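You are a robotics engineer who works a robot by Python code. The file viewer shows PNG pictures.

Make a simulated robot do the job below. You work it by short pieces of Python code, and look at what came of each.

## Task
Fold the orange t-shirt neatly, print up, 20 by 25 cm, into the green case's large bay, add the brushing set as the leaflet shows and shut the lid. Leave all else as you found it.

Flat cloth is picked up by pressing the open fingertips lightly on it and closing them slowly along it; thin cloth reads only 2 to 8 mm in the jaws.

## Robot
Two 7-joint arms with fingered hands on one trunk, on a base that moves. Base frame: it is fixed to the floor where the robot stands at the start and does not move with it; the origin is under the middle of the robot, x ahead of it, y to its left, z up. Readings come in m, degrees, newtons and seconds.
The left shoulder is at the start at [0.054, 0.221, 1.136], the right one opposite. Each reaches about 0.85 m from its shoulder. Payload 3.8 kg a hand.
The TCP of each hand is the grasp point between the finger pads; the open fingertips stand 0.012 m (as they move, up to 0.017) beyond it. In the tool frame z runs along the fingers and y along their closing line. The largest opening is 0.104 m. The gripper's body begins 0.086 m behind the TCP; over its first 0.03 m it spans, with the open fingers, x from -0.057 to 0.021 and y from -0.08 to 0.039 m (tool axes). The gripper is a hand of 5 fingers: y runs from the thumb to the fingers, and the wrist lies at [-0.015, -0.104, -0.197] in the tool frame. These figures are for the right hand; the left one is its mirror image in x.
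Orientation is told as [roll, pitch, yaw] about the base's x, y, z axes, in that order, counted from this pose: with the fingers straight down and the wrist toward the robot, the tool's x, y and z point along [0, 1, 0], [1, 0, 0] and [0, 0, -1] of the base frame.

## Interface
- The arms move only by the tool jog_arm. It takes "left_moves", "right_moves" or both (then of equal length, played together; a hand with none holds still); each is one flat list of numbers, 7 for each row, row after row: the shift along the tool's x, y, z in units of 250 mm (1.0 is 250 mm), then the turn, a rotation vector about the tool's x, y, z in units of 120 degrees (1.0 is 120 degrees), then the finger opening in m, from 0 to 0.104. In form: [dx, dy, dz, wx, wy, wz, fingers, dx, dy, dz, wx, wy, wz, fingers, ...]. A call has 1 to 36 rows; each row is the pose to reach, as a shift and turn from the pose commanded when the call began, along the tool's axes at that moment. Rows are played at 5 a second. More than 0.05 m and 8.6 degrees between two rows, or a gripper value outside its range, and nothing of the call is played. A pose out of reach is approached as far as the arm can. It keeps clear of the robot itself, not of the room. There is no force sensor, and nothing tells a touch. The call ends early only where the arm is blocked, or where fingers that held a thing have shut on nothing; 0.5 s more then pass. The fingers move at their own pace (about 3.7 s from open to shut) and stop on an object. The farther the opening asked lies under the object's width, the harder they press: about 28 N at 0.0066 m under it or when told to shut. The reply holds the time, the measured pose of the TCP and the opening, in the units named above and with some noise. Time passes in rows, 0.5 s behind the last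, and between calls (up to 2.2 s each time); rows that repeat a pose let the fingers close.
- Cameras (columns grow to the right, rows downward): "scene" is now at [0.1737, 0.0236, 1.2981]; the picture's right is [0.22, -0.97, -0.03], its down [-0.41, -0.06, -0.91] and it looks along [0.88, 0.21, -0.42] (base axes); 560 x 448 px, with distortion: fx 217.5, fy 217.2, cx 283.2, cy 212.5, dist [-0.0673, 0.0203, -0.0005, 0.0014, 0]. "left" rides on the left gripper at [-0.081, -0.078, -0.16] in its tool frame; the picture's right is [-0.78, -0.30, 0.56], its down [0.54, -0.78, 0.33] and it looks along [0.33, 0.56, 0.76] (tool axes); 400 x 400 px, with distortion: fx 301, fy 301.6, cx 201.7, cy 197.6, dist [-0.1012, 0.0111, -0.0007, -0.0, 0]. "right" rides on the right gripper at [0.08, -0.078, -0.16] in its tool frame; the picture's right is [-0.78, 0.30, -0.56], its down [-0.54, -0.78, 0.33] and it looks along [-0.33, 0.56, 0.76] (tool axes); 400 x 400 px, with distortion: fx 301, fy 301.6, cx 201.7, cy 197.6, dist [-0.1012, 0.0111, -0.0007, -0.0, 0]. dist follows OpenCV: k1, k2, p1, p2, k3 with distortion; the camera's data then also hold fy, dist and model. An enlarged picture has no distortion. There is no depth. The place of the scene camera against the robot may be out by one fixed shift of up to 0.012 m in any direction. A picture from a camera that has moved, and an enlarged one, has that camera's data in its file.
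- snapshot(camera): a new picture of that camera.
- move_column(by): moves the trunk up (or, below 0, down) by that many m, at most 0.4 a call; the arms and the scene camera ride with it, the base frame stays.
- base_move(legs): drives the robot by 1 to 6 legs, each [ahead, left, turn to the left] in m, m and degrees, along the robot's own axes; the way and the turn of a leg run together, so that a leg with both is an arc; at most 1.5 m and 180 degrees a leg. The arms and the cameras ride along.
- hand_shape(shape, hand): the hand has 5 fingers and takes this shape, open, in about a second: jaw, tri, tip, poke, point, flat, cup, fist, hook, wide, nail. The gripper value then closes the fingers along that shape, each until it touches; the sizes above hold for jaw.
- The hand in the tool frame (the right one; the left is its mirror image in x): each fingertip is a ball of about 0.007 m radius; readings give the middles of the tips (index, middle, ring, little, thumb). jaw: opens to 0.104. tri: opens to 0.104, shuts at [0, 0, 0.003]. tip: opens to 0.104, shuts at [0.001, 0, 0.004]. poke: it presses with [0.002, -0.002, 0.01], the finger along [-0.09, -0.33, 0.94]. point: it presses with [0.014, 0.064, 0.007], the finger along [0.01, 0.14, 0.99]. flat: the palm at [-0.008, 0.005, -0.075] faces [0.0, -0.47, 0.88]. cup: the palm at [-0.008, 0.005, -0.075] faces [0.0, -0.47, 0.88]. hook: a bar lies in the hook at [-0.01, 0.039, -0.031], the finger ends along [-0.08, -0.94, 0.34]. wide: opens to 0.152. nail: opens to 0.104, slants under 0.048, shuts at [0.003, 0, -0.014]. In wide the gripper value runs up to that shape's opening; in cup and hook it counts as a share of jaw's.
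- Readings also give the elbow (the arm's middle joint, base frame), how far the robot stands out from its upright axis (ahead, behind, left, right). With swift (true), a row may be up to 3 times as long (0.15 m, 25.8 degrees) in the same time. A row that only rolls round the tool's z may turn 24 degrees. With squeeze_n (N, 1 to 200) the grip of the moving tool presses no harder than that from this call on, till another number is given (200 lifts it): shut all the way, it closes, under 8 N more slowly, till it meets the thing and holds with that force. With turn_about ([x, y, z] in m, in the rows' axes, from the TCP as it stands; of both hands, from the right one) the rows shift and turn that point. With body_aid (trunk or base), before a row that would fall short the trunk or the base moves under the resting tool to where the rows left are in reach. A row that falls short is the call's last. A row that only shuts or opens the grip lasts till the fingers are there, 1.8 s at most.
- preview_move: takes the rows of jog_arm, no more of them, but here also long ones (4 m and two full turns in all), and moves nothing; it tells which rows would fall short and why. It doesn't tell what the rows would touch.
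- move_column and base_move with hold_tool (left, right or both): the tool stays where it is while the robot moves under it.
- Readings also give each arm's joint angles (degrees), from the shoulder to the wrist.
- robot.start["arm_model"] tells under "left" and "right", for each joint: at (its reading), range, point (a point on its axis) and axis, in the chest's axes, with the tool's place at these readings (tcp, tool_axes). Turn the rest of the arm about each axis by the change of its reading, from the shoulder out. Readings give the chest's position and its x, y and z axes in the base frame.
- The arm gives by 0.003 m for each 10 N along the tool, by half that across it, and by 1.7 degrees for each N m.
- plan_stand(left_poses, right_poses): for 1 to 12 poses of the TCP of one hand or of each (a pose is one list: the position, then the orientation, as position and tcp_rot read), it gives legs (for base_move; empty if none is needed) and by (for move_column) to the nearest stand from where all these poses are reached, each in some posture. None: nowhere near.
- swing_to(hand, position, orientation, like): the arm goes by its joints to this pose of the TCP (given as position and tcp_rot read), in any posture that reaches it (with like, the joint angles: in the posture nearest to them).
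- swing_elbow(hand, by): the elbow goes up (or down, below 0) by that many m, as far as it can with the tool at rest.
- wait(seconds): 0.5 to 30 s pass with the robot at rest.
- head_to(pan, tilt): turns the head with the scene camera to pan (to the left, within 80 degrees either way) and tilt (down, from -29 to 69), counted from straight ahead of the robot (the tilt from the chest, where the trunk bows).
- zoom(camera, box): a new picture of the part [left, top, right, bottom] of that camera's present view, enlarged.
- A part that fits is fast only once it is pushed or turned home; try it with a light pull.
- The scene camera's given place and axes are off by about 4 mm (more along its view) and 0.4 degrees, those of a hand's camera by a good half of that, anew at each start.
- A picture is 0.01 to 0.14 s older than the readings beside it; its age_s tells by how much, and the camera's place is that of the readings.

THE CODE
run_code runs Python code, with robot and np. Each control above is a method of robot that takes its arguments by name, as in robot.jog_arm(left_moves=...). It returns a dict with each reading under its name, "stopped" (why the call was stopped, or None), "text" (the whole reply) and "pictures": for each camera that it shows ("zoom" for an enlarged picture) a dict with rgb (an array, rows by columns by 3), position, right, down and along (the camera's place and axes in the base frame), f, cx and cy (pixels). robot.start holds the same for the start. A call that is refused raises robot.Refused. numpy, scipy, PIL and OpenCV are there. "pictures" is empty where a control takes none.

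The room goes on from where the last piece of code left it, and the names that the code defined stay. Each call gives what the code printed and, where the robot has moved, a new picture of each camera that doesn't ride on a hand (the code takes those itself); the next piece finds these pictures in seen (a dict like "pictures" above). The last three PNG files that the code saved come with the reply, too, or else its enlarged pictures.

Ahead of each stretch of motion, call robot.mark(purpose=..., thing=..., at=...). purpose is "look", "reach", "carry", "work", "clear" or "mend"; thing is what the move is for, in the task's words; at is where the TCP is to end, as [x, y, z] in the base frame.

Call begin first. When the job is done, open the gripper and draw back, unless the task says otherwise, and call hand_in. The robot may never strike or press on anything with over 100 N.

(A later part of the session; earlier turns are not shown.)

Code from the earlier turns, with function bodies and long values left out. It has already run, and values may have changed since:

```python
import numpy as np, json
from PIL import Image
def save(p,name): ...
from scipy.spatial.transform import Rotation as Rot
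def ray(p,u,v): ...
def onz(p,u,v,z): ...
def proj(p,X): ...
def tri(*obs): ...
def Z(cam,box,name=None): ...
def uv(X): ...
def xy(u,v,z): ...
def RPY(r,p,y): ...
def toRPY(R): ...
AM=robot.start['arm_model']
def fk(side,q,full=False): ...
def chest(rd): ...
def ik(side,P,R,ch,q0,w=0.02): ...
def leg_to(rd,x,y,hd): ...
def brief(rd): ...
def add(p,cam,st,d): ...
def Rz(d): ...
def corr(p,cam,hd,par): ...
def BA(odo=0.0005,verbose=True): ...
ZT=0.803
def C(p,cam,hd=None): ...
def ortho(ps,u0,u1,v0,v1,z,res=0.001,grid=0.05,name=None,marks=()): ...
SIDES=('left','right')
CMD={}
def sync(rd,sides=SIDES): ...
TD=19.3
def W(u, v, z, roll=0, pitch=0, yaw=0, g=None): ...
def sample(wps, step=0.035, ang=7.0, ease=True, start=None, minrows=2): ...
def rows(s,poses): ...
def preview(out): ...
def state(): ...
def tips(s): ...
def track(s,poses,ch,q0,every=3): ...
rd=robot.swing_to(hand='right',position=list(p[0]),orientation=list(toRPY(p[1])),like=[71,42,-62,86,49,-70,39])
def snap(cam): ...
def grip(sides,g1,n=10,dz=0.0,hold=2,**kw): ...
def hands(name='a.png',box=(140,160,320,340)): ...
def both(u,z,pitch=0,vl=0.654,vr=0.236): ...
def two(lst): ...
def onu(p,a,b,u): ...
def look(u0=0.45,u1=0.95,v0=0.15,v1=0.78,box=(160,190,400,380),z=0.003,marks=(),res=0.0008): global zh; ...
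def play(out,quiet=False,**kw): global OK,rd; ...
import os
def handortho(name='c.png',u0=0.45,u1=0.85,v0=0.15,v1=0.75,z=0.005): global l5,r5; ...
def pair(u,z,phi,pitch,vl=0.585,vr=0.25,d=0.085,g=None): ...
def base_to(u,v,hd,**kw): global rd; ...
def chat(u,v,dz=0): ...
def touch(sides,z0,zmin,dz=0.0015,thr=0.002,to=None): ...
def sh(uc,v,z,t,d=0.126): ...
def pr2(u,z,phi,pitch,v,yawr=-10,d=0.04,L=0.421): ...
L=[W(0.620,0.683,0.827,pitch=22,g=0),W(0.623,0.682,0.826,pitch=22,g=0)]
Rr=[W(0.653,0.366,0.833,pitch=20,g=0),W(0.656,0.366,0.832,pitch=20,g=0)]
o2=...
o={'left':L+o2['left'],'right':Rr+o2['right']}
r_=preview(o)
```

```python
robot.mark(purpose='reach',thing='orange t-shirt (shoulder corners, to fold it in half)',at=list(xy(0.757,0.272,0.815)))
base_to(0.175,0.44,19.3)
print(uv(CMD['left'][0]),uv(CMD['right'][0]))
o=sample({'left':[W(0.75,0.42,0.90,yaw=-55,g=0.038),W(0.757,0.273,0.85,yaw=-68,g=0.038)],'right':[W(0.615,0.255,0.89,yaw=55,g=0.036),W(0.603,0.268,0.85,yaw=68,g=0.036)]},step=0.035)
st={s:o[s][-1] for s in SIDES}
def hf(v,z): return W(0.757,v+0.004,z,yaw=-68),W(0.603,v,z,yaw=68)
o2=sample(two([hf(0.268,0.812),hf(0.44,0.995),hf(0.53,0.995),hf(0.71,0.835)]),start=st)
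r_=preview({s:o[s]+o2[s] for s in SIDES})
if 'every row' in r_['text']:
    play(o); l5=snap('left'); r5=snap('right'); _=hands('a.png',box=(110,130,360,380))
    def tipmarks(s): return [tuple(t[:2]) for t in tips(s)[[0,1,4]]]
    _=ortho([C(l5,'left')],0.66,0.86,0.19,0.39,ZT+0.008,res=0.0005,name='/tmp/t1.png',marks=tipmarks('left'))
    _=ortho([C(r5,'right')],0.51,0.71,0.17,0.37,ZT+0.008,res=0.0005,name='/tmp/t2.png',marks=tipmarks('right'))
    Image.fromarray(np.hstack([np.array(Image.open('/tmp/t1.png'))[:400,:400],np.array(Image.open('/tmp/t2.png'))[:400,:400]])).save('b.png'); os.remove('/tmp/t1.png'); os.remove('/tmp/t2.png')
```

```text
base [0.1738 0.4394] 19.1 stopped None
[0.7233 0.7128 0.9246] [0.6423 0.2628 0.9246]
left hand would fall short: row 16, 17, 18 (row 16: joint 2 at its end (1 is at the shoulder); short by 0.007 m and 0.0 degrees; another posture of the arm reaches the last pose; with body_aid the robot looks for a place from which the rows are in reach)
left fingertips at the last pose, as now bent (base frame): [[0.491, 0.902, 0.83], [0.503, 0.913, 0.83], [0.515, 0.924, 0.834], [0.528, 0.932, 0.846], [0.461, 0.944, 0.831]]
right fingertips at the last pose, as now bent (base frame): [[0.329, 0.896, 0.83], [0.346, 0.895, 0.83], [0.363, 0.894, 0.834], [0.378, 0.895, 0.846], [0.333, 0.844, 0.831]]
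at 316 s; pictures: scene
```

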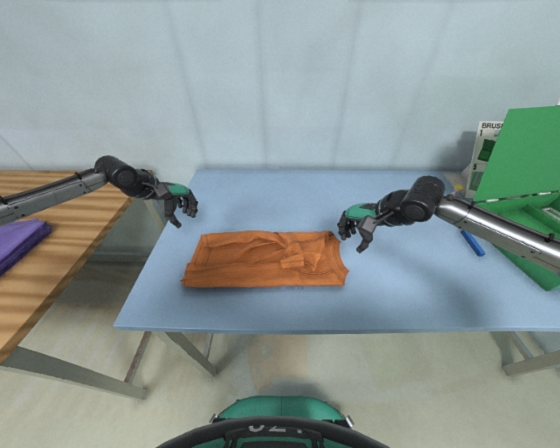

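```python
for yl,rl in ((-58,0),(-50,0),(-58,-5)):
    o=sample({'left':[W(0.75,0.42,0.90,yaw=yl+10,g=0.038),W(0.757,0.273,0.85,yaw=yl,roll=rl,g=0.038)],'right':[W(0.615,0.255,0.89,yaw=55,g=0.036),W(0.603,0.268,0.85,yaw=68,g=0.036)]},step=0.035)
    st={s:o[s][-1] for s in SIDES}
    def hf(v,z): return W(0.757,v+0.004,z,yaw=yl,roll=rl),W(0.603,v,z,yaw=68)
    o2=sample(two([hf(0.268,0.810),hf(0.44,0.995),hf(0.53,0.995),hf(0.71,0.835)]),start=st)
    print(yl,rl); r_=robot.preview_move(**{s+'_moves':rows(s,(o[s]+o2[s])[::1][:36]) for s in SIDES}); print(r_['text'].split('\n')[0])
    track('left',o['left']+o2['left'][:4],chest(rd),rd['left_joint angles'],100)
```

```text
-58 0
every row is in reach
left 0 [0.725 0.701 0.925] [ 75.  62. -79.  95.  76. -51.   8.] 0.0 0.0
left 18 [0.757 0.291 0.841] [ 72.  -6. -81.  39.  77. -44. -17.] 0.0 0.0
-50 0
every row is in reach
left 0 [0.725 0.701 0.925] [ 75.  62. -79.  95.  76. -51.   9.] 0.0 0.0
left 18 [0.757 0.291 0.841] [ 72.  -5. -84.  45.  69. -43.  -0.] 0.0 0.0
-58 -5
left hand would fall short: row 17 (row 17: joint 2 at its end (1 is at the shoulder); short by 0.021 m and 0.0 degrees; another posture of the arm reaches the last pose; with body_aid the robot looks for a place from which the rows are in reach)
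left 0 [0.725 0.701 0.925] [ 75.  62. -79.  95.  76. -51.   8.] 0.0 0.0
left 16 [0.757 0.272 0.81 ] [ 72. -20. -88.  13. 103. -41. -37.] 0.0044 1.1
left 18 [0.757 0.291 0.841] [ 77.  -9. -92.  32. 101. -42. -25.] 0.0 0.0
at 316 s; pictures: scene
```

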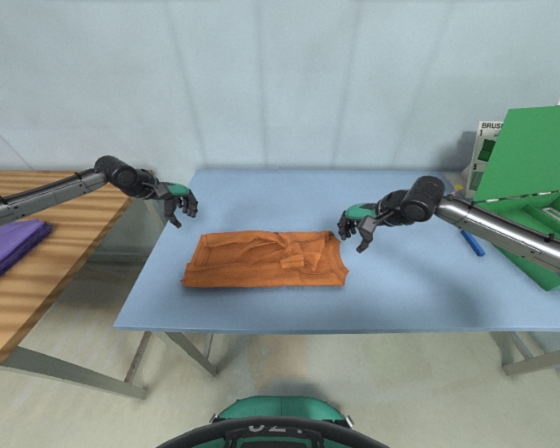

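```python
o=sample({'left':[W(0.75,0.42,0.90,yaw=-46,g=0.038),W(0.757,0.273,0.85,yaw=-55,g=0.038)],'right':[W(0.615,0.255,0.89,yaw=55,g=0.036),W(0.603,0.268,0.85,yaw=68,g=0.036)]},step=0.035)
play(o); l5=snap('left'); r5=snap('right'); _=hands('a.png',box=(110,130,360,380))
def tipmarks(s): return [tuple(t[:2]) for t in tips(s)[[0,1,4]]]
def duo(lc,rc,name='b.png',z=0.008,h=0.1):
    ims=[]
    for p,c,ce in ((l5,'left',lc),(r5,'right',rc)):
        ortho([C(p,c)],ce[0]-h,ce[0]+h,ce[1]-h,ce[1]+h,ZT+z,res=h/200,name='/tmp/t1.jpg',marks=tipmarks(c)); ims.append(np.array(Image.open('/tmp/t1.jpg'))[:400,:400])
    Image.fromarray(np.hstack(ims)).save(name)
duo((0.74,0.29),(0.61,0.28))
```

```text
t 319.3 stopped None chest [0.1662 0.4407 1.2158]
left uvz [0.7569 0.2728 0.8492] err mm [-0.1 -0.2 -0.8] rot [ -0.2  -0.2 -54.7] open 0.038 q [72, -9, -81, 38, 73, -44, -10]
right uvz [0.6037 0.2681 0.8496] err mm [ 0.7  0.1 -0.4] rot [-0.2  0.1 67.9] open 0.0352 q [46, 63, -61, 109, 86, -50, -35]
at 319 s; pictures: scene, a.png, b.png
```

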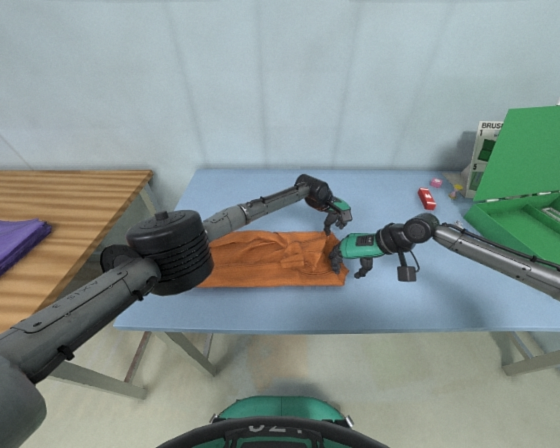

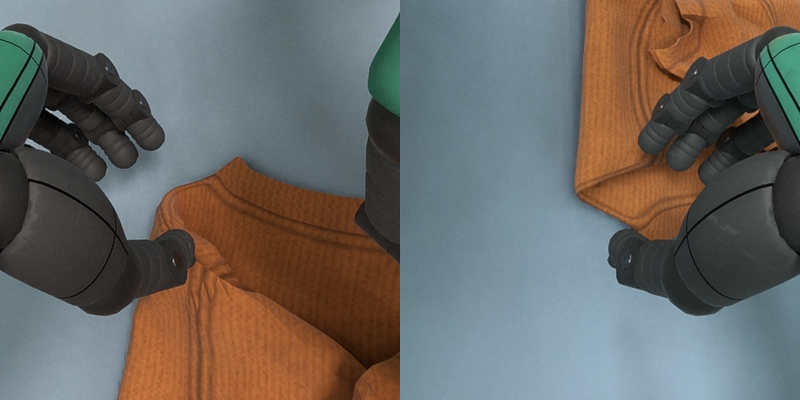

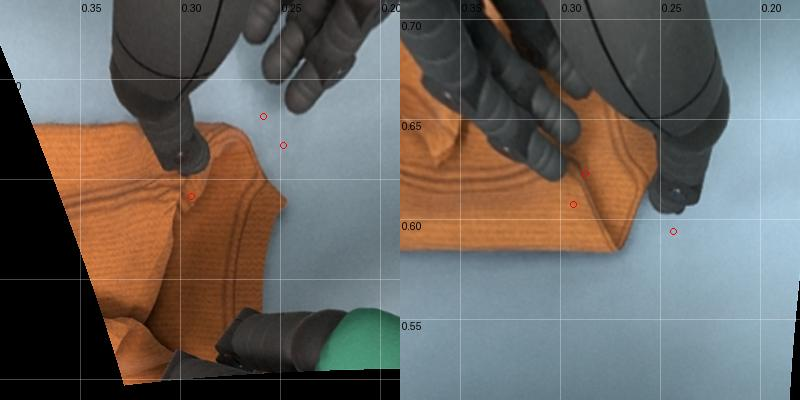

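```python
touch(SIDES,0.8155,0.807,thr=0.0014,to={'left':W(0.759,0.275,0.82,pitch=4,yaw=-55),'right':W(0.601,0.270,0.82,pitch=-3.5,yaw=68)})
robot.mark(purpose='work',thing='orange t-shirt (fold it in half)',at=list(xy(0.757,0.70,0.84)))
grip(SIDES,0.0,n=10)
_=hands('a.png',box=(120,150,320,350))
```

```text
EXTRA {'left hand out of reach, approached as far as the arm can': 'row 5 (row 5: joint 2 at its end (1 is at the shoulder); short by 0.004 m and 0.0 degrees)'}
STOPPED None
left cmd 0.8193 lag 0.0 tipz [0.8137 0.8133 0.8176] open 0.0388
right cmd 0.8159 lag 0.0 tipz [0.8135 0.8133 0.8111] open 0.0352
left cmd 0.8174 lag 0.6 tipz [0.8124 0.8121 0.8162] open 0.0374
right cmd 0.8140 lag 1.8 tipz [0.8134 0.8132 0.811 ] open 0.0353
left cmd 0.8159 lag 1.1 tipz [0.8113 0.811  0.8158] open 0.0376
right cmd 0.8140 lag 1.9 tipz [0.8135 0.813  0.811 ] open 0.0346
left cmd 0.8144 lag 2.2 tipz [0.8109 0.8106 0.8155] open 0.0386
right cmd 0.8140 lag 1.9 tipz [0.8135 0.8137 0.8111] open 0.0344
t 327.9 stopped None chest [0.1656 0.4408 1.2147]
left uvz [0.7556 0.2752 0.8159] err mm [-1.6 -0.4  1.5] rot [ -0.2   3.3 -55.1] open 0.003 q [74, -22, -89, 13, 92, -42, -26]
right uvz [0.6018 0.2704 0.8161] err mm [0.3 0.1 2.1] rot [-0.2 -3.6 67.8] open 0.0 q [41, 62, -61, 105, 88, -43, -42]
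at 328 s; pictures: scene, a.png
```

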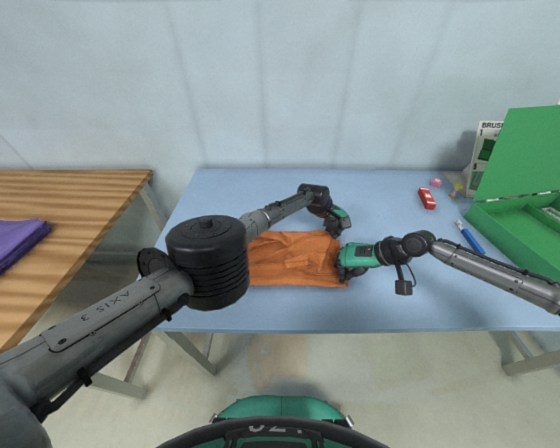

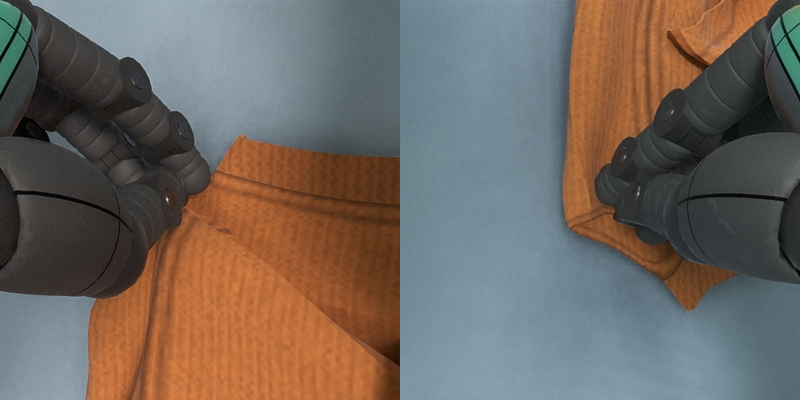

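```python
robot.mark(purpose='mend',thing='orange t-shirt (near shoulder corner)',at=list(xy(0.585,0.27,0.815)))
o=sample({'right':[W(0.601,0.27,0.828,pitch=-3.5,yaw=66,g=0.004),W(0.592,0.272,0.845,pitch=-3,yaw=25,g=0.04)]},step=0.01,ang=6)
play(o); r5=snap('right'); l5=snap('left'); _=hands('a.png',box=(110,130,360,380)); duo((0.74,0.29),(0.61,0.28))
```

```text
t 331.3 stopped None chest [0.1659 0.4406 1.2147]
left uvz [0.7559 0.2751 0.8159] err mm [-1.3 -0.5  1.5] rot [ -0.2   3.3 -55.1] open 0.003 q [74, -22, -89, 13, 92, -42, -26]
right uvz [0.592  0.2729 0.8444] err mm [-0.   0.9 -0.6] rot [-0.  -3.  25.2] open 0.0384 q [30, 65, -54, 125, 33, -49, 39]
at 331 s; pictures: scene, a.png, b.png
```

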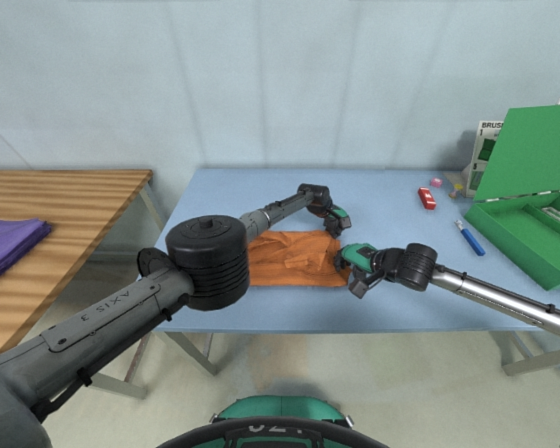

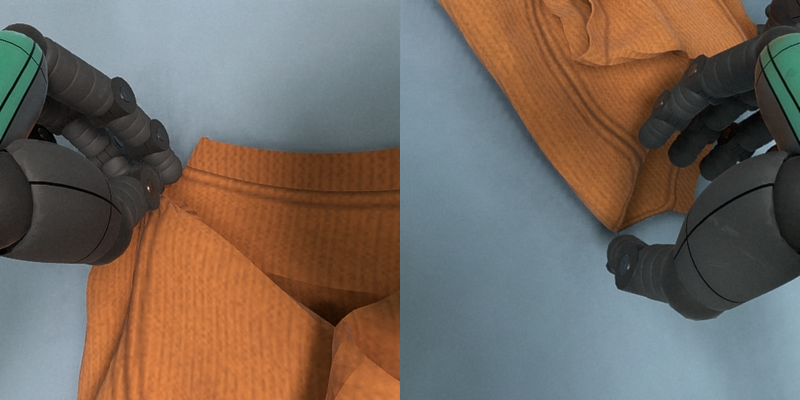

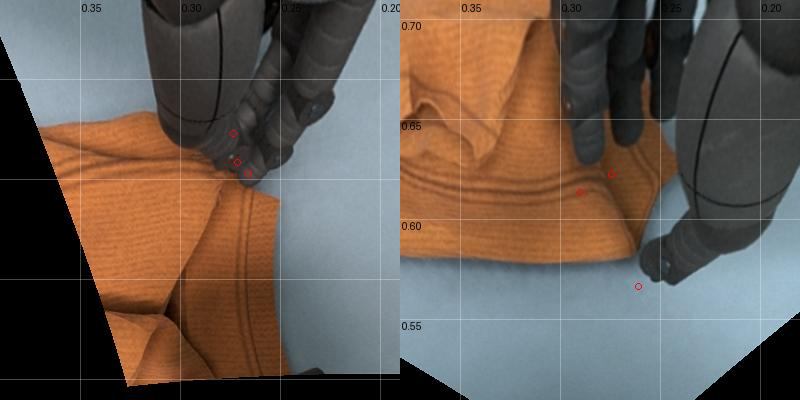

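```python
import inspect
state()
```

```text
t 331.3 stopped None chest [0.1659 0.4406 1.2147]
left uvz [0.7559 0.2751 0.8159] err mm [-1.3 -0.5  1.5] rot [ -0.2   3.3 -55.1] open 0.003 q [74, -22, -89, 13, 92, -42, -26]
right uvz [0.592  0.2729 0.8444] err mm [-0.   0.9 -0.6] rot [-0.  -3.  25.2] open 0.0384 q [30, 65, -54, 125, 33, -49, 39]
at 331 s; pictures: none, as the robot has not moved
```

```python
l5=snap('left'); r5=snap('right')
look()
Image.fromarray(np.hstack([l5['rgb'],r5['rgb']])).save('a.png')
duo((0.75,0.28),(0.60,0.28))
print(tips('right'), tips('left'))
```

```text
[[0.6138 0.2897 0.842 ]
 [0.6226 0.2744 0.8423]
 [0.6297 0.2598 0.8451]
 [0.6375 0.2465 0.8574]
 [0.567  0.2609 0.8399]] [[0.7531 0.2657 0.8124]
 [0.7734 0.2732 0.8113]
 [0.7809 0.2866 0.8157]
 [0.7945 0.2945 0.8276]
 [0.7589 0.2712 0.8175]]
at 331 s; pictures: c.png, a.png, b.png
```

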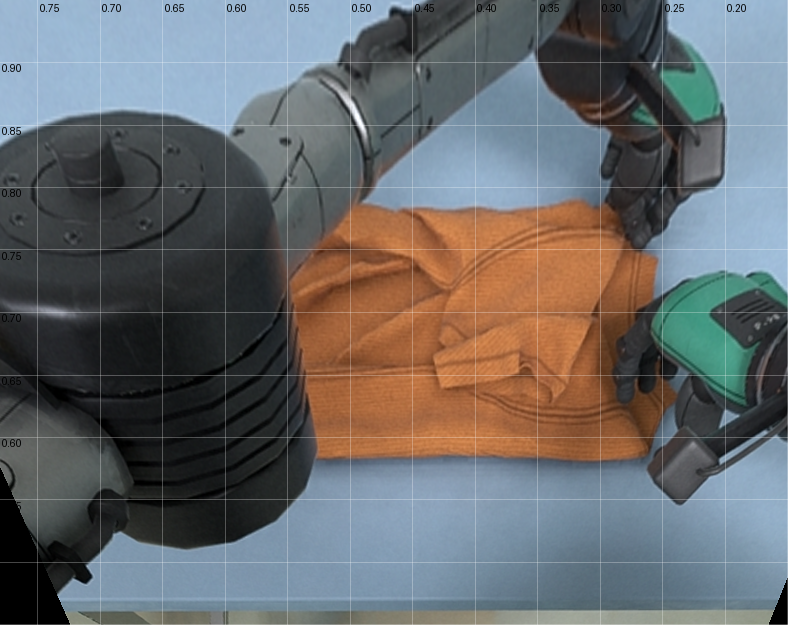

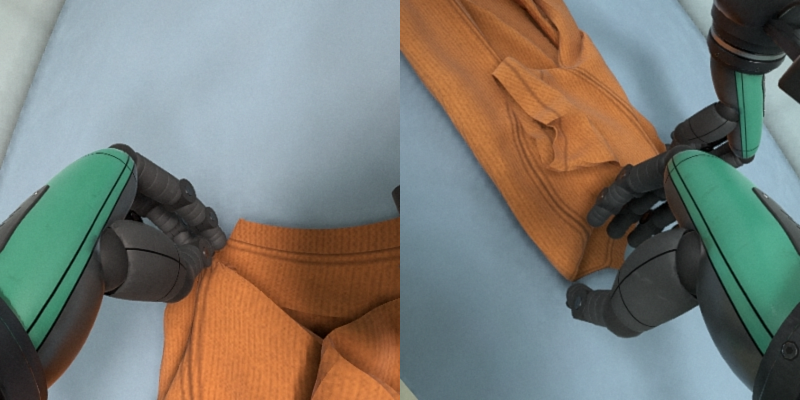

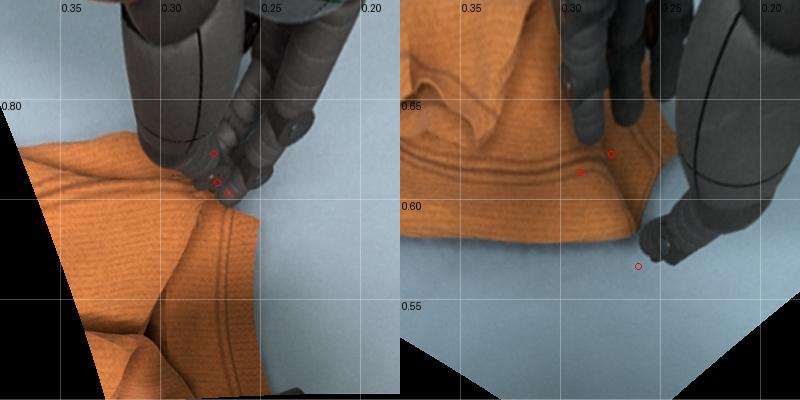

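```python
to={'right':W(0.590,0.286,0.83,0,-4,18,0.045)}
o=sample({'right':[W(0.590,0.286,0.834,0,-4,18,0.045)]})
r=preview(o); print(r['text'][:300])
robot.mark(purpose='reach',thing='orange t-shirt, near shoulder corner',at=xy(0.590,0.286,0.812).tolist())
if 'every row' in r['text']:
    play(o,quiet=True)
    touch(['right'],0.817,0.806,thr=0.002)
    state()
    r5=snap('right'); l5=snap('left'); hands()
    duo((0.75,0.28),(0.60,0.28))
```

```text
every row is in reach
right fingertips at the last pose, as now bent (base frame): [[0.48, 0.487, 0.831], [0.491, 0.474, 0.831], [0.501, 0.46, 0.835], [0.511, 0.449, 0.847], [0.44, 0.448, 0.828]]
every row is in reach
right fingertips at the last pose, as now bent (base frame): [[0.48, 0.487, 0.831], [0.491, 0.474, 0.831], [0.501, 0.46, 0.835], [0.511, 0.449, 0.847], [0.44, 0.448, 0.828]]
right cmd 0.8170 lag -0.8 tipz [0.8138 0.8146 0.8107] open 0.0431
right cmd 0.8137 lag 1.0 tipz [0.8123 0.8131 0.8095] open 0.0437
right cmd 0.8122 lag 2.3 tipz [0.8137 0.8122 0.8093] open 0.046
t 334.9 stopped None chest [0.1656 0.4407 1.2147]
left uvz [0.7558 0.2752 0.8159] err mm [-1.4 -0.5  1.5] rot [ -0.1   3.3 -55.1] open 0.003 q [74, -22, -89, 13, 92, -42, -27]
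right uvz [0.5901 0.2869 0.8145] err mm [0.1 0.9 2.3] rot [ 0.  -3.9 18.4] open 0.046 q [27, 60, -56, 123, 20, -53, 50]
at 335 s; pictures: scene, a.png, b.png
```

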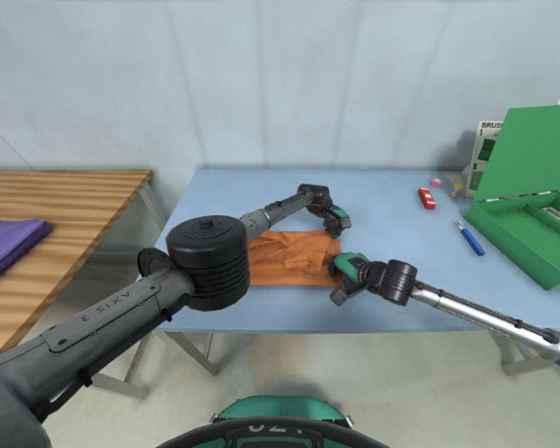

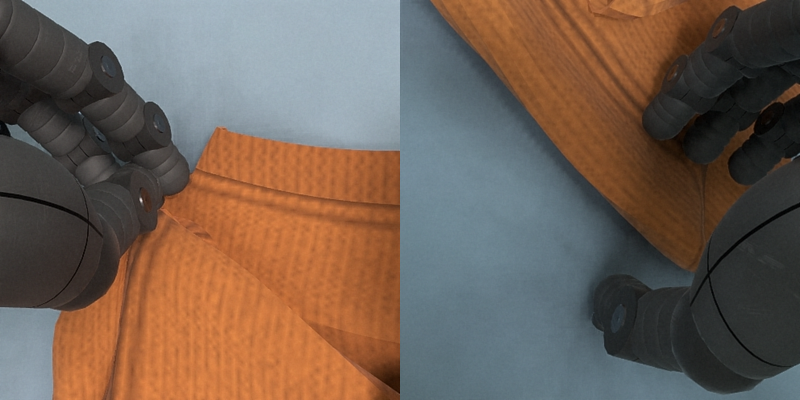

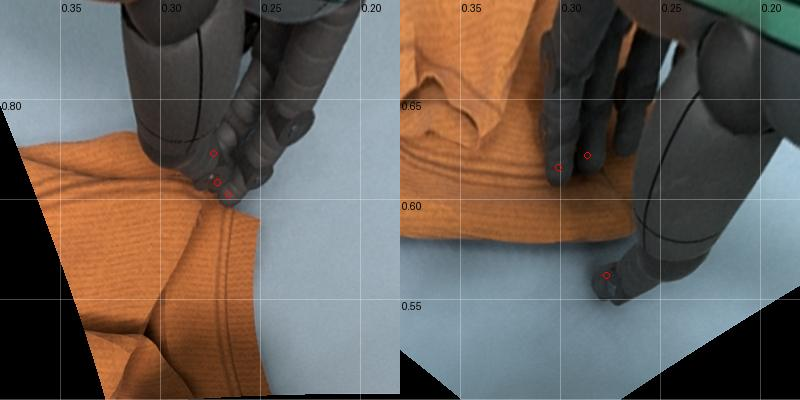

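```python
robot.mark(purpose='reach',thing='orange t-shirt, near shoulder corner',at=CMD['right'][0].tolist())
grip(['right'],0.0,n=11,dz=0.0,hold=2)
r5=snap('right'); l5=snap('left'); hands(); duo((0.75,0.28),(0.60,0.28))
print(tips('right'))
```

```text
t 339.5 stopped None chest [0.1655 0.4406 1.2147]
left uvz [0.7557 0.2752 0.8159] err mm [-1.5 -0.4  1.5] rot [ -0.1   3.3 -55. ] open 0.003 q [74, -22, -89, 13, 92, -42, -27]
right uvz [0.5907 0.2863 0.8142] err mm [0.7 0.3 2. ] rot [ 0.  -4.3 18.3] open 0.008 q [26, 60, -56, 123, 19, -52, 50]
[[0.6002 0.2977 0.8108]
 [0.6054 0.2793 0.8123]
 [0.6056 0.2618 0.8151]
 [0.6122 0.2488 0.8274]
 [0.5881 0.2879 0.814 ]]
at 339 s; pictures: scene, a.png, b.png
```

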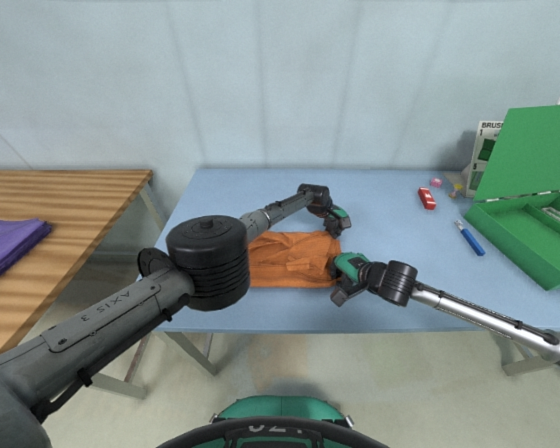

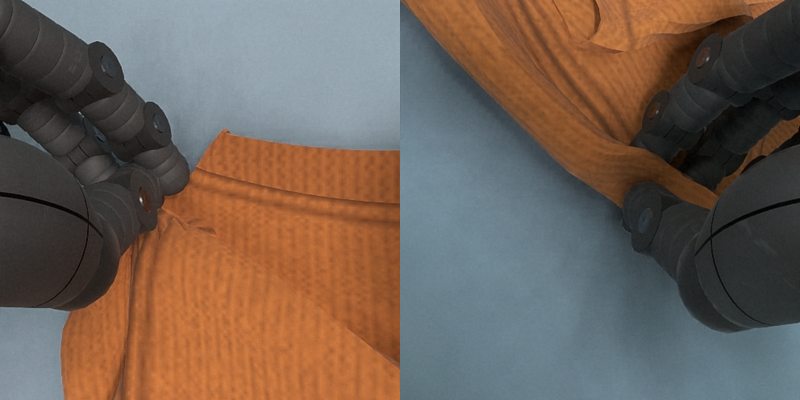

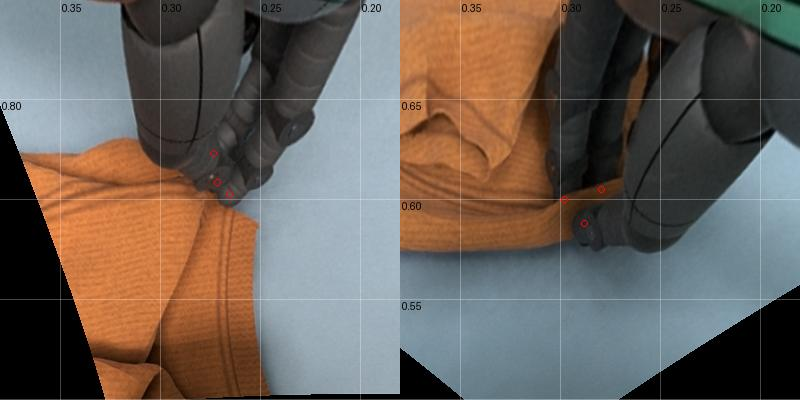

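```python
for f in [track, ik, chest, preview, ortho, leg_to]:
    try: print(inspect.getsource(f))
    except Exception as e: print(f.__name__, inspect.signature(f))
def WR(u,v,z,a,pitch,yaw,g=None):
    return [xy(u,v,z),Rz(TD)@Rot.from_rotvec([-np.radians(a),0,0]).as_matrix()@RPY(0,pitch,yaw),g]
sc=snap('scene'); c=C(sc,'scene')
for px in [(150,171),(100,228),(50,287),(2,342)]: print(px, uv(onz(c,px,0.80)))
def halfpath(aL,yL,aR,yR,pL=3,pR=-4):
    L=[];R=[]
    for t,(v,z) in zip([0.12,0.42,0.58,0.83,1.0],[(0.325,0.88),(0.45,0.99),(0.53,0.99),(0.635,0.91),(0.70,0.85)]):
        L.append(WR(0.758,v+0.005*(2*t-1),z,aL*t,3+(pL-3)*t,-55+(yL+55)*t))
        R.append(WR(0.590,v-0.005*(2*t-1),z,aR*t,-4+(pR+4)*t,18+(yR-18)*t))
    return {'left':L,'right':R}
for args in [(35,-55,35,18),(35,-55,20,30),(35,-50,10,30),(40,-45,0,35),(35,-40,30,40)]:
    o=sample(halfpath(*args),step=0.03)
    r=preview(o); print(args,len(o['left']),r['text'][:420].split('fingertips')[0])
```

```text
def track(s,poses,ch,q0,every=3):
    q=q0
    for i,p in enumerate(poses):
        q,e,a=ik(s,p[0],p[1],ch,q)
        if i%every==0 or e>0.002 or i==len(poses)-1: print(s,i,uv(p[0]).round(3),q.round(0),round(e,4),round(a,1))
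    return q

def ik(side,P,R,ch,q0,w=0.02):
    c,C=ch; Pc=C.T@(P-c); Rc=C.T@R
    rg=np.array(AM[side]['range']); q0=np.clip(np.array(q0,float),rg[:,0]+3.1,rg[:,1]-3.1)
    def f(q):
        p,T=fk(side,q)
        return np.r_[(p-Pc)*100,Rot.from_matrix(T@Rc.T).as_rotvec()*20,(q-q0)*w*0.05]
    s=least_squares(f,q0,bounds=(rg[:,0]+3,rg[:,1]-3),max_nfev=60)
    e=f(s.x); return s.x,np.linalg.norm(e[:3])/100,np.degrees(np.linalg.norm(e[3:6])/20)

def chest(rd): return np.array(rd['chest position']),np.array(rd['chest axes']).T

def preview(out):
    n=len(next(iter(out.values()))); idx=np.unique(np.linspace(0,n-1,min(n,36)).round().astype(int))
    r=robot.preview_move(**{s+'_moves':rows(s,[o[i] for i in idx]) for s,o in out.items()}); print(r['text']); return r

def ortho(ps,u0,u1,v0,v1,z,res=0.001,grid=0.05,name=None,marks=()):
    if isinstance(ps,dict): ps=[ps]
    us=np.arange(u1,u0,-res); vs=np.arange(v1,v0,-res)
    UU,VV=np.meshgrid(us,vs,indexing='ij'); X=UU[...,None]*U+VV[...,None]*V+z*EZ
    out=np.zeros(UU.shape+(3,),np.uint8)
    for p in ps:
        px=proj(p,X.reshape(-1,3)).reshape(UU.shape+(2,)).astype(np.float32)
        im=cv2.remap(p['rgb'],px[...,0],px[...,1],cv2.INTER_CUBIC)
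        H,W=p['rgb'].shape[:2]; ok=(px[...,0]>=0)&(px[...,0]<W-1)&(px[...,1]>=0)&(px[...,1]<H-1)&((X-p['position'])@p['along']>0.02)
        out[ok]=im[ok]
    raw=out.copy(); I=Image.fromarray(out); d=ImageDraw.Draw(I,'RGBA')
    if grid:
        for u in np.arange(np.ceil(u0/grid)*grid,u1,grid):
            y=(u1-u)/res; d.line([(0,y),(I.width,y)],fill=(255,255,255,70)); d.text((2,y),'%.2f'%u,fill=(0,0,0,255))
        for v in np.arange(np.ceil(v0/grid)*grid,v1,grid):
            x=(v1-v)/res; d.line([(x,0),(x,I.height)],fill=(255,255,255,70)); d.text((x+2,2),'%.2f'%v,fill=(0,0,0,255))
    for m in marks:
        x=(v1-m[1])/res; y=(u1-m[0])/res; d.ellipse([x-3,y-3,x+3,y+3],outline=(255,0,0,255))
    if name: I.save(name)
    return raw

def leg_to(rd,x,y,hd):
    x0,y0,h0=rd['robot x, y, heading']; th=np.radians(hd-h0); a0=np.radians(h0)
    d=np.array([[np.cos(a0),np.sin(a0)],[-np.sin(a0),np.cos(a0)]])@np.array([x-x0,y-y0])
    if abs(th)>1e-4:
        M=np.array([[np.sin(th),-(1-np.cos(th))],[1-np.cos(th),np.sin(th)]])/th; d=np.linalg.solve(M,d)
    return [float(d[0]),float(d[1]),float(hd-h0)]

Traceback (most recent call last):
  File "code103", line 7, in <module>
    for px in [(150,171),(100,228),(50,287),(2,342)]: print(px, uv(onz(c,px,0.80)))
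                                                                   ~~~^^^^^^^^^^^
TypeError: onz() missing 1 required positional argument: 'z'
at 339 s; pictures: none, as the robot has not moved
```

```python
for px in [(150,171),(100,228),(50,287),(2,342)]: print(px, uv(onz(c,px[0],px[1],0.80)))
def halfpath(aL,yL,aR,yR,pL=3,pR=-4):
    L=[];R=[]
    for t,(v,z) in zip([0.12,0.42,0.58,0.83,1.0],[(0.325,0.88),(0.45,0.99),(0.53,0.99),(0.635,0.91),(0.70,0.85)]):
        L.append(WR(0.758,v+0.005*(2*t-1),z,aL*t,3+(pL-3)*t,-55+(yL+55)*t))
        R.append(WR(0.590,v-0.005*(2*t-1),z,aR*t,-4+(pR+4)*t,18+(yR-18)*t))
    return {'left':L,'right':R}
def pv(out):
    n=len(next(iter(out.values()))); idx=np.unique(np.linspace(0,n-1,min(n,36)).round().astype(int))
    r=robot.preview_move(**{s+'_moves':rows(s,[o[i] for i in idx]) for s,o in out.items()})
    return '\n'.join(l for l in r['text'].split('\n') if 'fingertips' not in l)
for args in [(35,-55,35,18),(35,-55,20,30),(35,-50,10,30),(40,-45,0,35),(35,-40,30,40)]:
    o=sample(halfpath(*args),step=0.03)
    print(args,len(o['left']),pv(o)[:700])
```

```text
(150, 171) [1.1734 1.0821 0.8   ]
(100, 228) [0.7948 1.0907 0.8   ]
(50, 287) [0.5671 1.0908 0.8   ]
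(2, 342) [0.4334 1.086  0.8   ]
(35, -55, 35, 18) 21 right hand would fall short: row 18, 19, 20, 21 (row 18: joint 2 at its end (1 is at the shoulder); short by 0.018 m and 1.0 degrees; no clear posture reaches the last pose from here; it does with the base 0.0 m ahead and 0.1 to the left; it does with the tool turned by [29.0, -1.0, 9.0] degrees about the base axes; with body_aid the robot looks for a place from which the rows are in reach)
(35, -55, 20, 30) 21 right hand would fall short: row 21 (row 21: joint 2 at its end (1 is at the shoulder); short by 0.01 m and 0.0 degrees; the last pose is in reach with the trunk moved by -0.15 m; with body_aid the robot looks for a place from which the rows are in reach)
(35, -50, 10, 30) 21 every row is in reach
(40, -45, 0, 35) 21 every row is in reach
(35, -40, 30, 40) 21 right hand would fall short: row 20, 21 (row 20: joint 2 at its end (1 is at the shoulder); short by 0.024 m and 2.0 degrees; no clear posture reaches the last pose from here; it does with the base 0.071 m ahead and 0.071 to the left; it does with the tool turned by [29.0, 9.0, 3.0] degrees about the base axes; with body_aid the robot looks for a place from which the rows are in reach)
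at 339 s; pictures: scene
```

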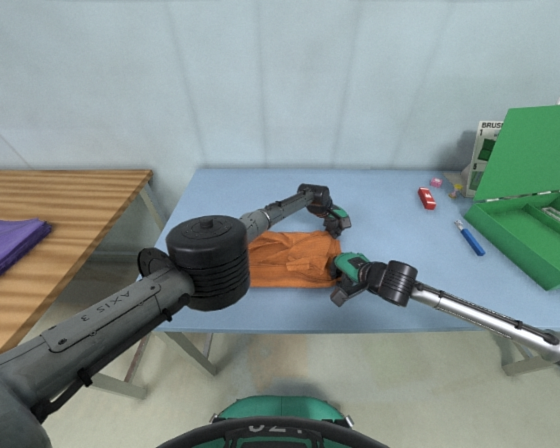

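```python
robot.mark(purpose='work',thing='orange t-shirt, half fold',at=xy(0.675,0.70,0.85).tolist())
o=sample(two([(WR(0.758,0.318,0.875,4,3,-54),WR(0.590,0.326,0.875,4,-4,19)),
              (WR(0.758,0.428,0.98,14,3,-52),WR(0.590,0.432,0.98,14,-4,20))]),step=0.028)
print(pv(o))
play(o)
look(0.45,0.95,0.15,0.82)
l5=snap('left'); r5=snap('right'); Image.fromarray(np.hstack([l5['rgb'],r5['rgb']])).save('a.png')
```

```text
every row is in reach
t 342.3 stopped None chest [0.1668 0.4405 1.2146]
left uvz [0.7578 0.4277 0.9801] err mm [-0.2 -0.3  0.1] rot [ -8.4  -7.9 -51.6] open 0.0029 q [85, 30, -85, 78, 95, -45, -7]
right uvz [0.5895 0.4323 0.9796] err mm [-0.5  0.3 -0.4] rot [-12.8   0.8  20.6] open 0.0047 q [54, 23, -62, 124, 23, -105, 45]
at 343 s; pictures: scene, b.png, c.png, a.png
```

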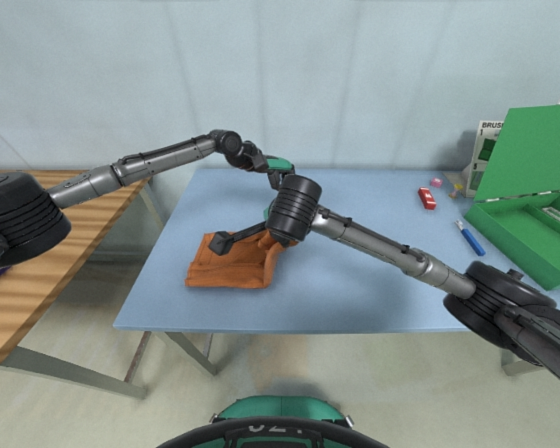

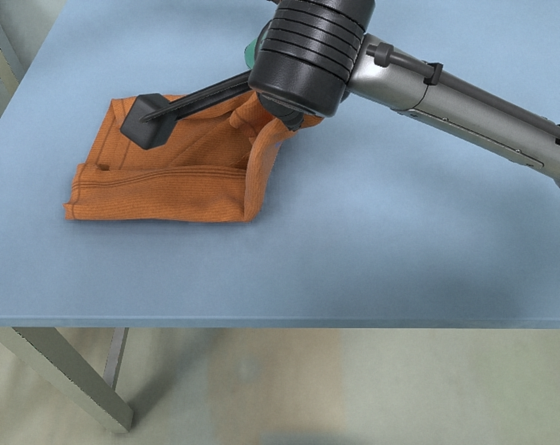

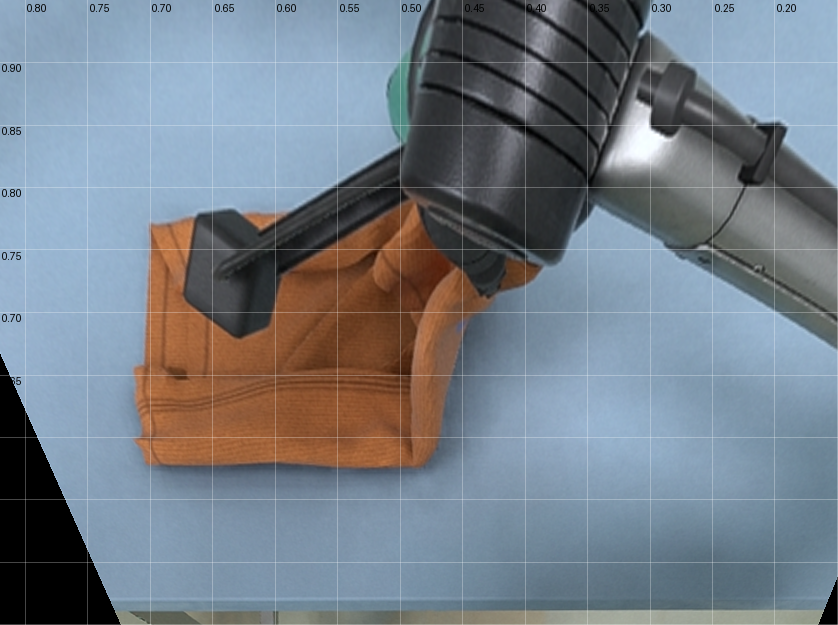

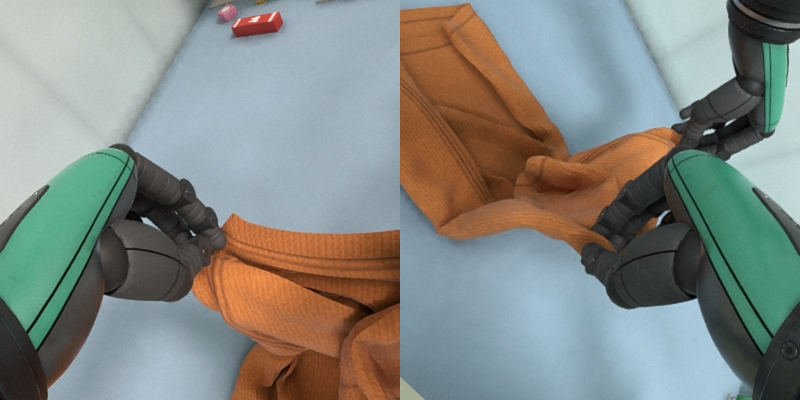

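```python
base_to(0.174,0.555,19.1)
state()
aL,aR=42,38
o=sample(two([(WR(0.758,0.632,0.925,30,3,-50),WR(0.590,0.626,0.925,28,-4,20)),
              (WR(0.758,0.695,0.858,aL,3,-48),WR(0.590,0.686,0.858,aR,-4,20))]),step=0.025)
t=pv(o); print(t)
if 'every row' in t:
    play(o)
look(0.45,0.95,0.3,0.85,box=(160,190,400,380))
l5=snap('left'); r5=snap('right'); Image.fromarray(np.hstack([l5['rgb'],r5['rgb']])).save('a.png')
```

```text
base [0.177  0.5596] 19.0 stopped None
t 345.2 stopped None chest [0.1669 0.5587 1.2147]
left uvz [0.7582 0.5434 0.9799] err mm [0. 0. 0.] rot [ -8.4  -7.9 -51.9] open 0.0029 q [85, 30, -85, 78, 95, -45, -7]
right uvz [0.5894 0.5491 0.9788] err mm [0. 0. 0.] rot [-13.1   1.   20.4] open 0.0046 q [54, 23, -62, 123, 23, -105, 45]
every row is in reach
t 348.1 stopped None chest [0.1667 0.5595 1.2156]
left uvz [0.7572 0.6953 0.8579] err mm [-0.8  0.3 -0.1] rot [-30.3 -27.2 -41.3] open 0.0029 q [50, 38, -56, 58, 136, -50, -65]
right uvz [0.5899 0.6869 0.8588] err mm [-0.1  0.9  0.8] rot [-35.7   9.   18.2] open 0.0015 q [63, -14, -90, 73, 18, -103, 50]
at 350 s; pictures: scene, b.png, c.png, a.png
```

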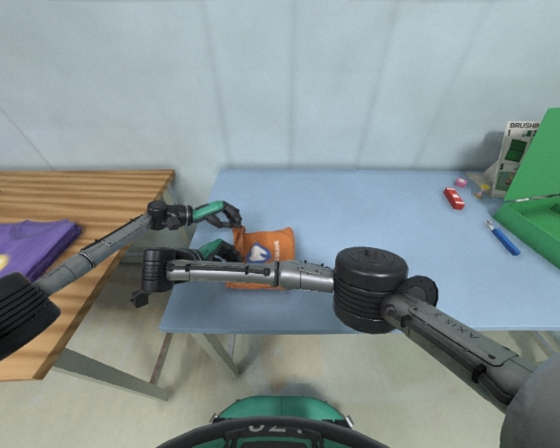

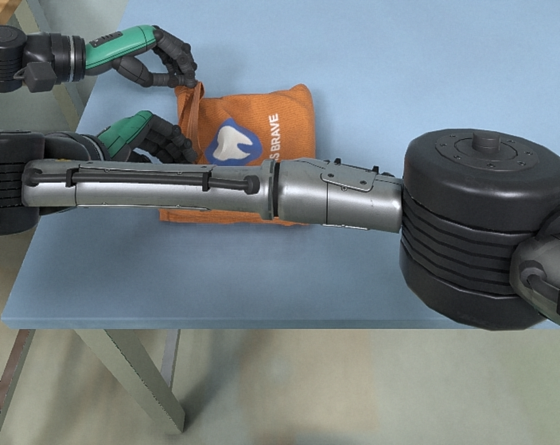

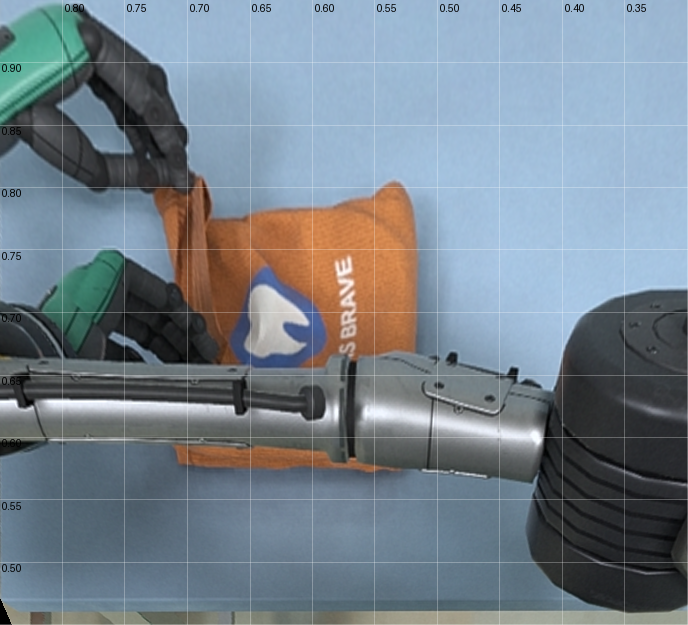

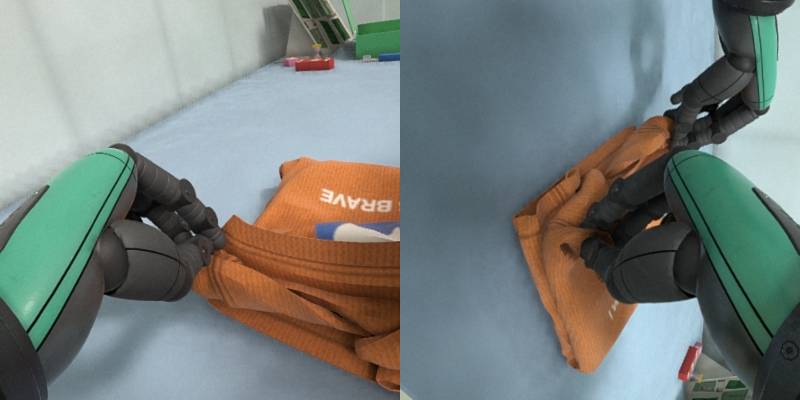

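```python
a=Z('left',[150,130,400,380]); b=Z('right',[80,100,360,380])
Image.fromarray(np.hstack([a['rgb'],b['rgb']]).repeat(1,0)).resize((1400,700),Image.BICUBIC).save('a.png')
zs=Z('scene',[200,195,310,300],'b.png')
print(tips('right'),tips('left'))
```

```text
[[0.6027 0.6912 0.8491]
 [0.6016 0.6786 0.8619]
 [0.6037 0.667  0.8739]
 [0.6091 0.6643 0.8917]
 [0.5916 0.689  0.858 ]] [[0.7554 0.6855 0.8626]
 [0.7748 0.6925 0.8543]
 [0.7805 0.7064 0.8475]
 [0.793  0.7211 0.8506]
 [0.7611 0.6933 0.8631]]
at 351 s; pictures: a.png, b.png
```

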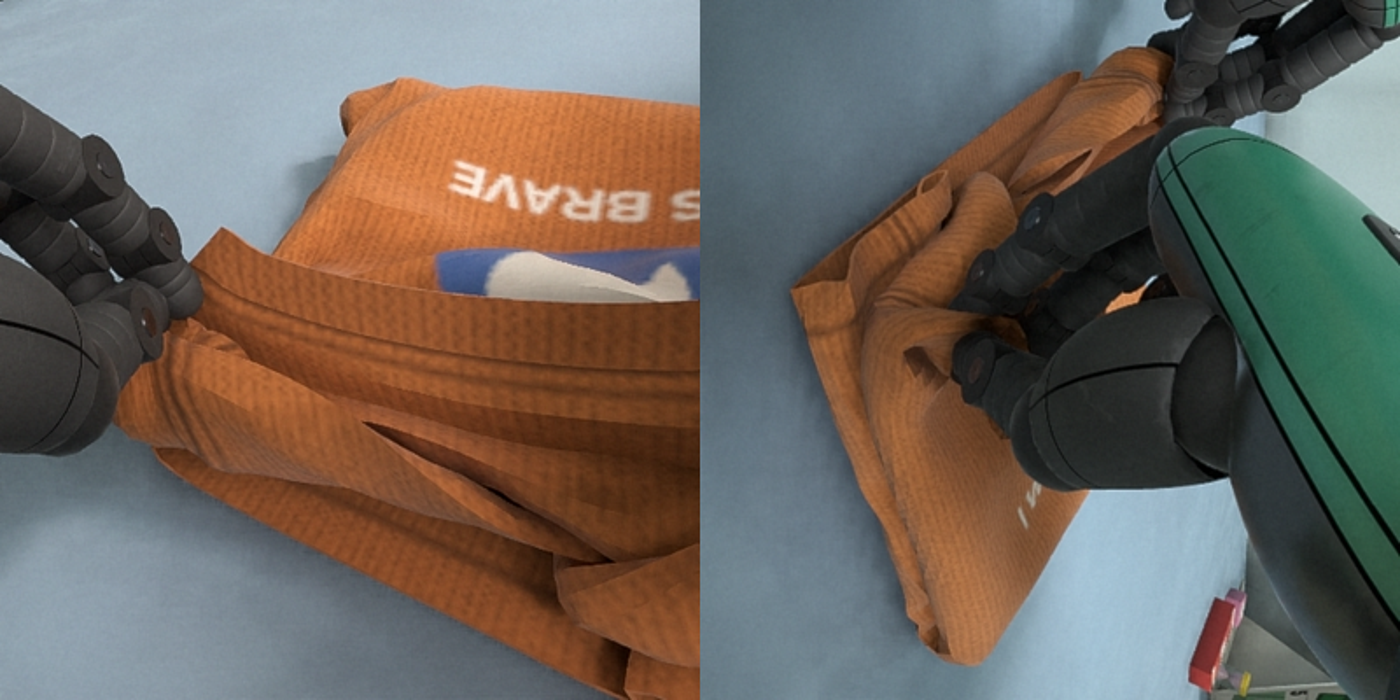

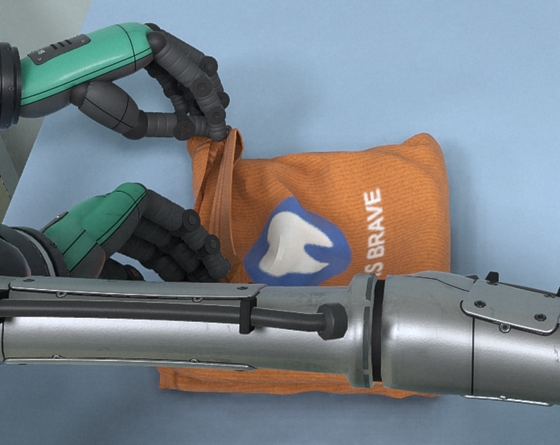

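```python
print(AM['right']['range'])
for aR,yR,vR in [(48,20,0.730),(42,20,0.730),(36,20,0.730),(30,22,0.728)]:
    o=sample(two([(WR(0.757,0.738,0.842,58,3,-48),WR(0.592,vR,0.838,aR,-4,yR))]),step=0.012,ang=4)
    t=pv(o); print(aR,t[:300])
    if 'every row' in t: break
if 'every row' in t: play(o)
a=Z('left',[150,130,400,380]); b=Z('right',[80,100,360,380])
Image.fromarray(np.hstack([a['rgb'],b['rgb']])).resize((1400,700),Image.BICUBIC).save('a.png')
look(0.5,0.9,0.42,0.85,box=(190,195,310,300))
print(rd['left_elbow'] if 'left_elbow' in rd else [k for k in rd])
```

```text
[[-66.0, 170.0], [-23.0, 147.0], [-147.0, 147.0], [2.0, 144.0], [-164.0, 164.0], [-115.0, 115.0], [-172.0, 172.0]]
48 right hand would fall short: row 4, 5, 6, 7 (row 4: joint 2 at its end (1 is at the shoulder); short by 0.007 m and 1.0 degrees; no clear posture reaches the last pose from here; it does with the base 0.071 m ahead and 0.071 to the left; it does with the tool turned by [12.0, 9.0, -3.0] degrees abou
42 right hand would fall short: row 5, 6, 7 (row 5: joint 2 at its end (1 is at the shoulder); short by 0.009 m and 1.0 degrees; no clear posture reaches the last pose from here; it does with the base 0.071 m ahead and 0.071 to the left; it does with the tool turned by [12.0, 9.0, -3.0] degrees about t
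36 right hand would fall short: row 7 (row 7: the arm would meet the robot's body; short by 0.006 m and 0.0 degrees; the last pose is in reach with the trunk moved by -0.05 m; with body_aid the robot looks for a place from which the rows are in reach)
30 every row is in reach
t 352.9 stopped None chest [0.1668 0.5594 1.2156]
left uvz [0.7567 0.7387 0.8425] err mm [-0.3  0.7  0.5] rot [-45.  -37.1 -33.2] open 0.0029 q [53, 24, -46, 20, 146, -77, -82]
right uvz [0.5922 0.7282 0.8382] err mm [0.2 0.2 0.2] rot [-28.    7.   21.2] open 0.0011 q [60, -17, -89, 67, 17, -94, 52]
[0.1131, 0.9722, 1.0461]
at 355 s; pictures: scene, a.png, b.png, c.png
```

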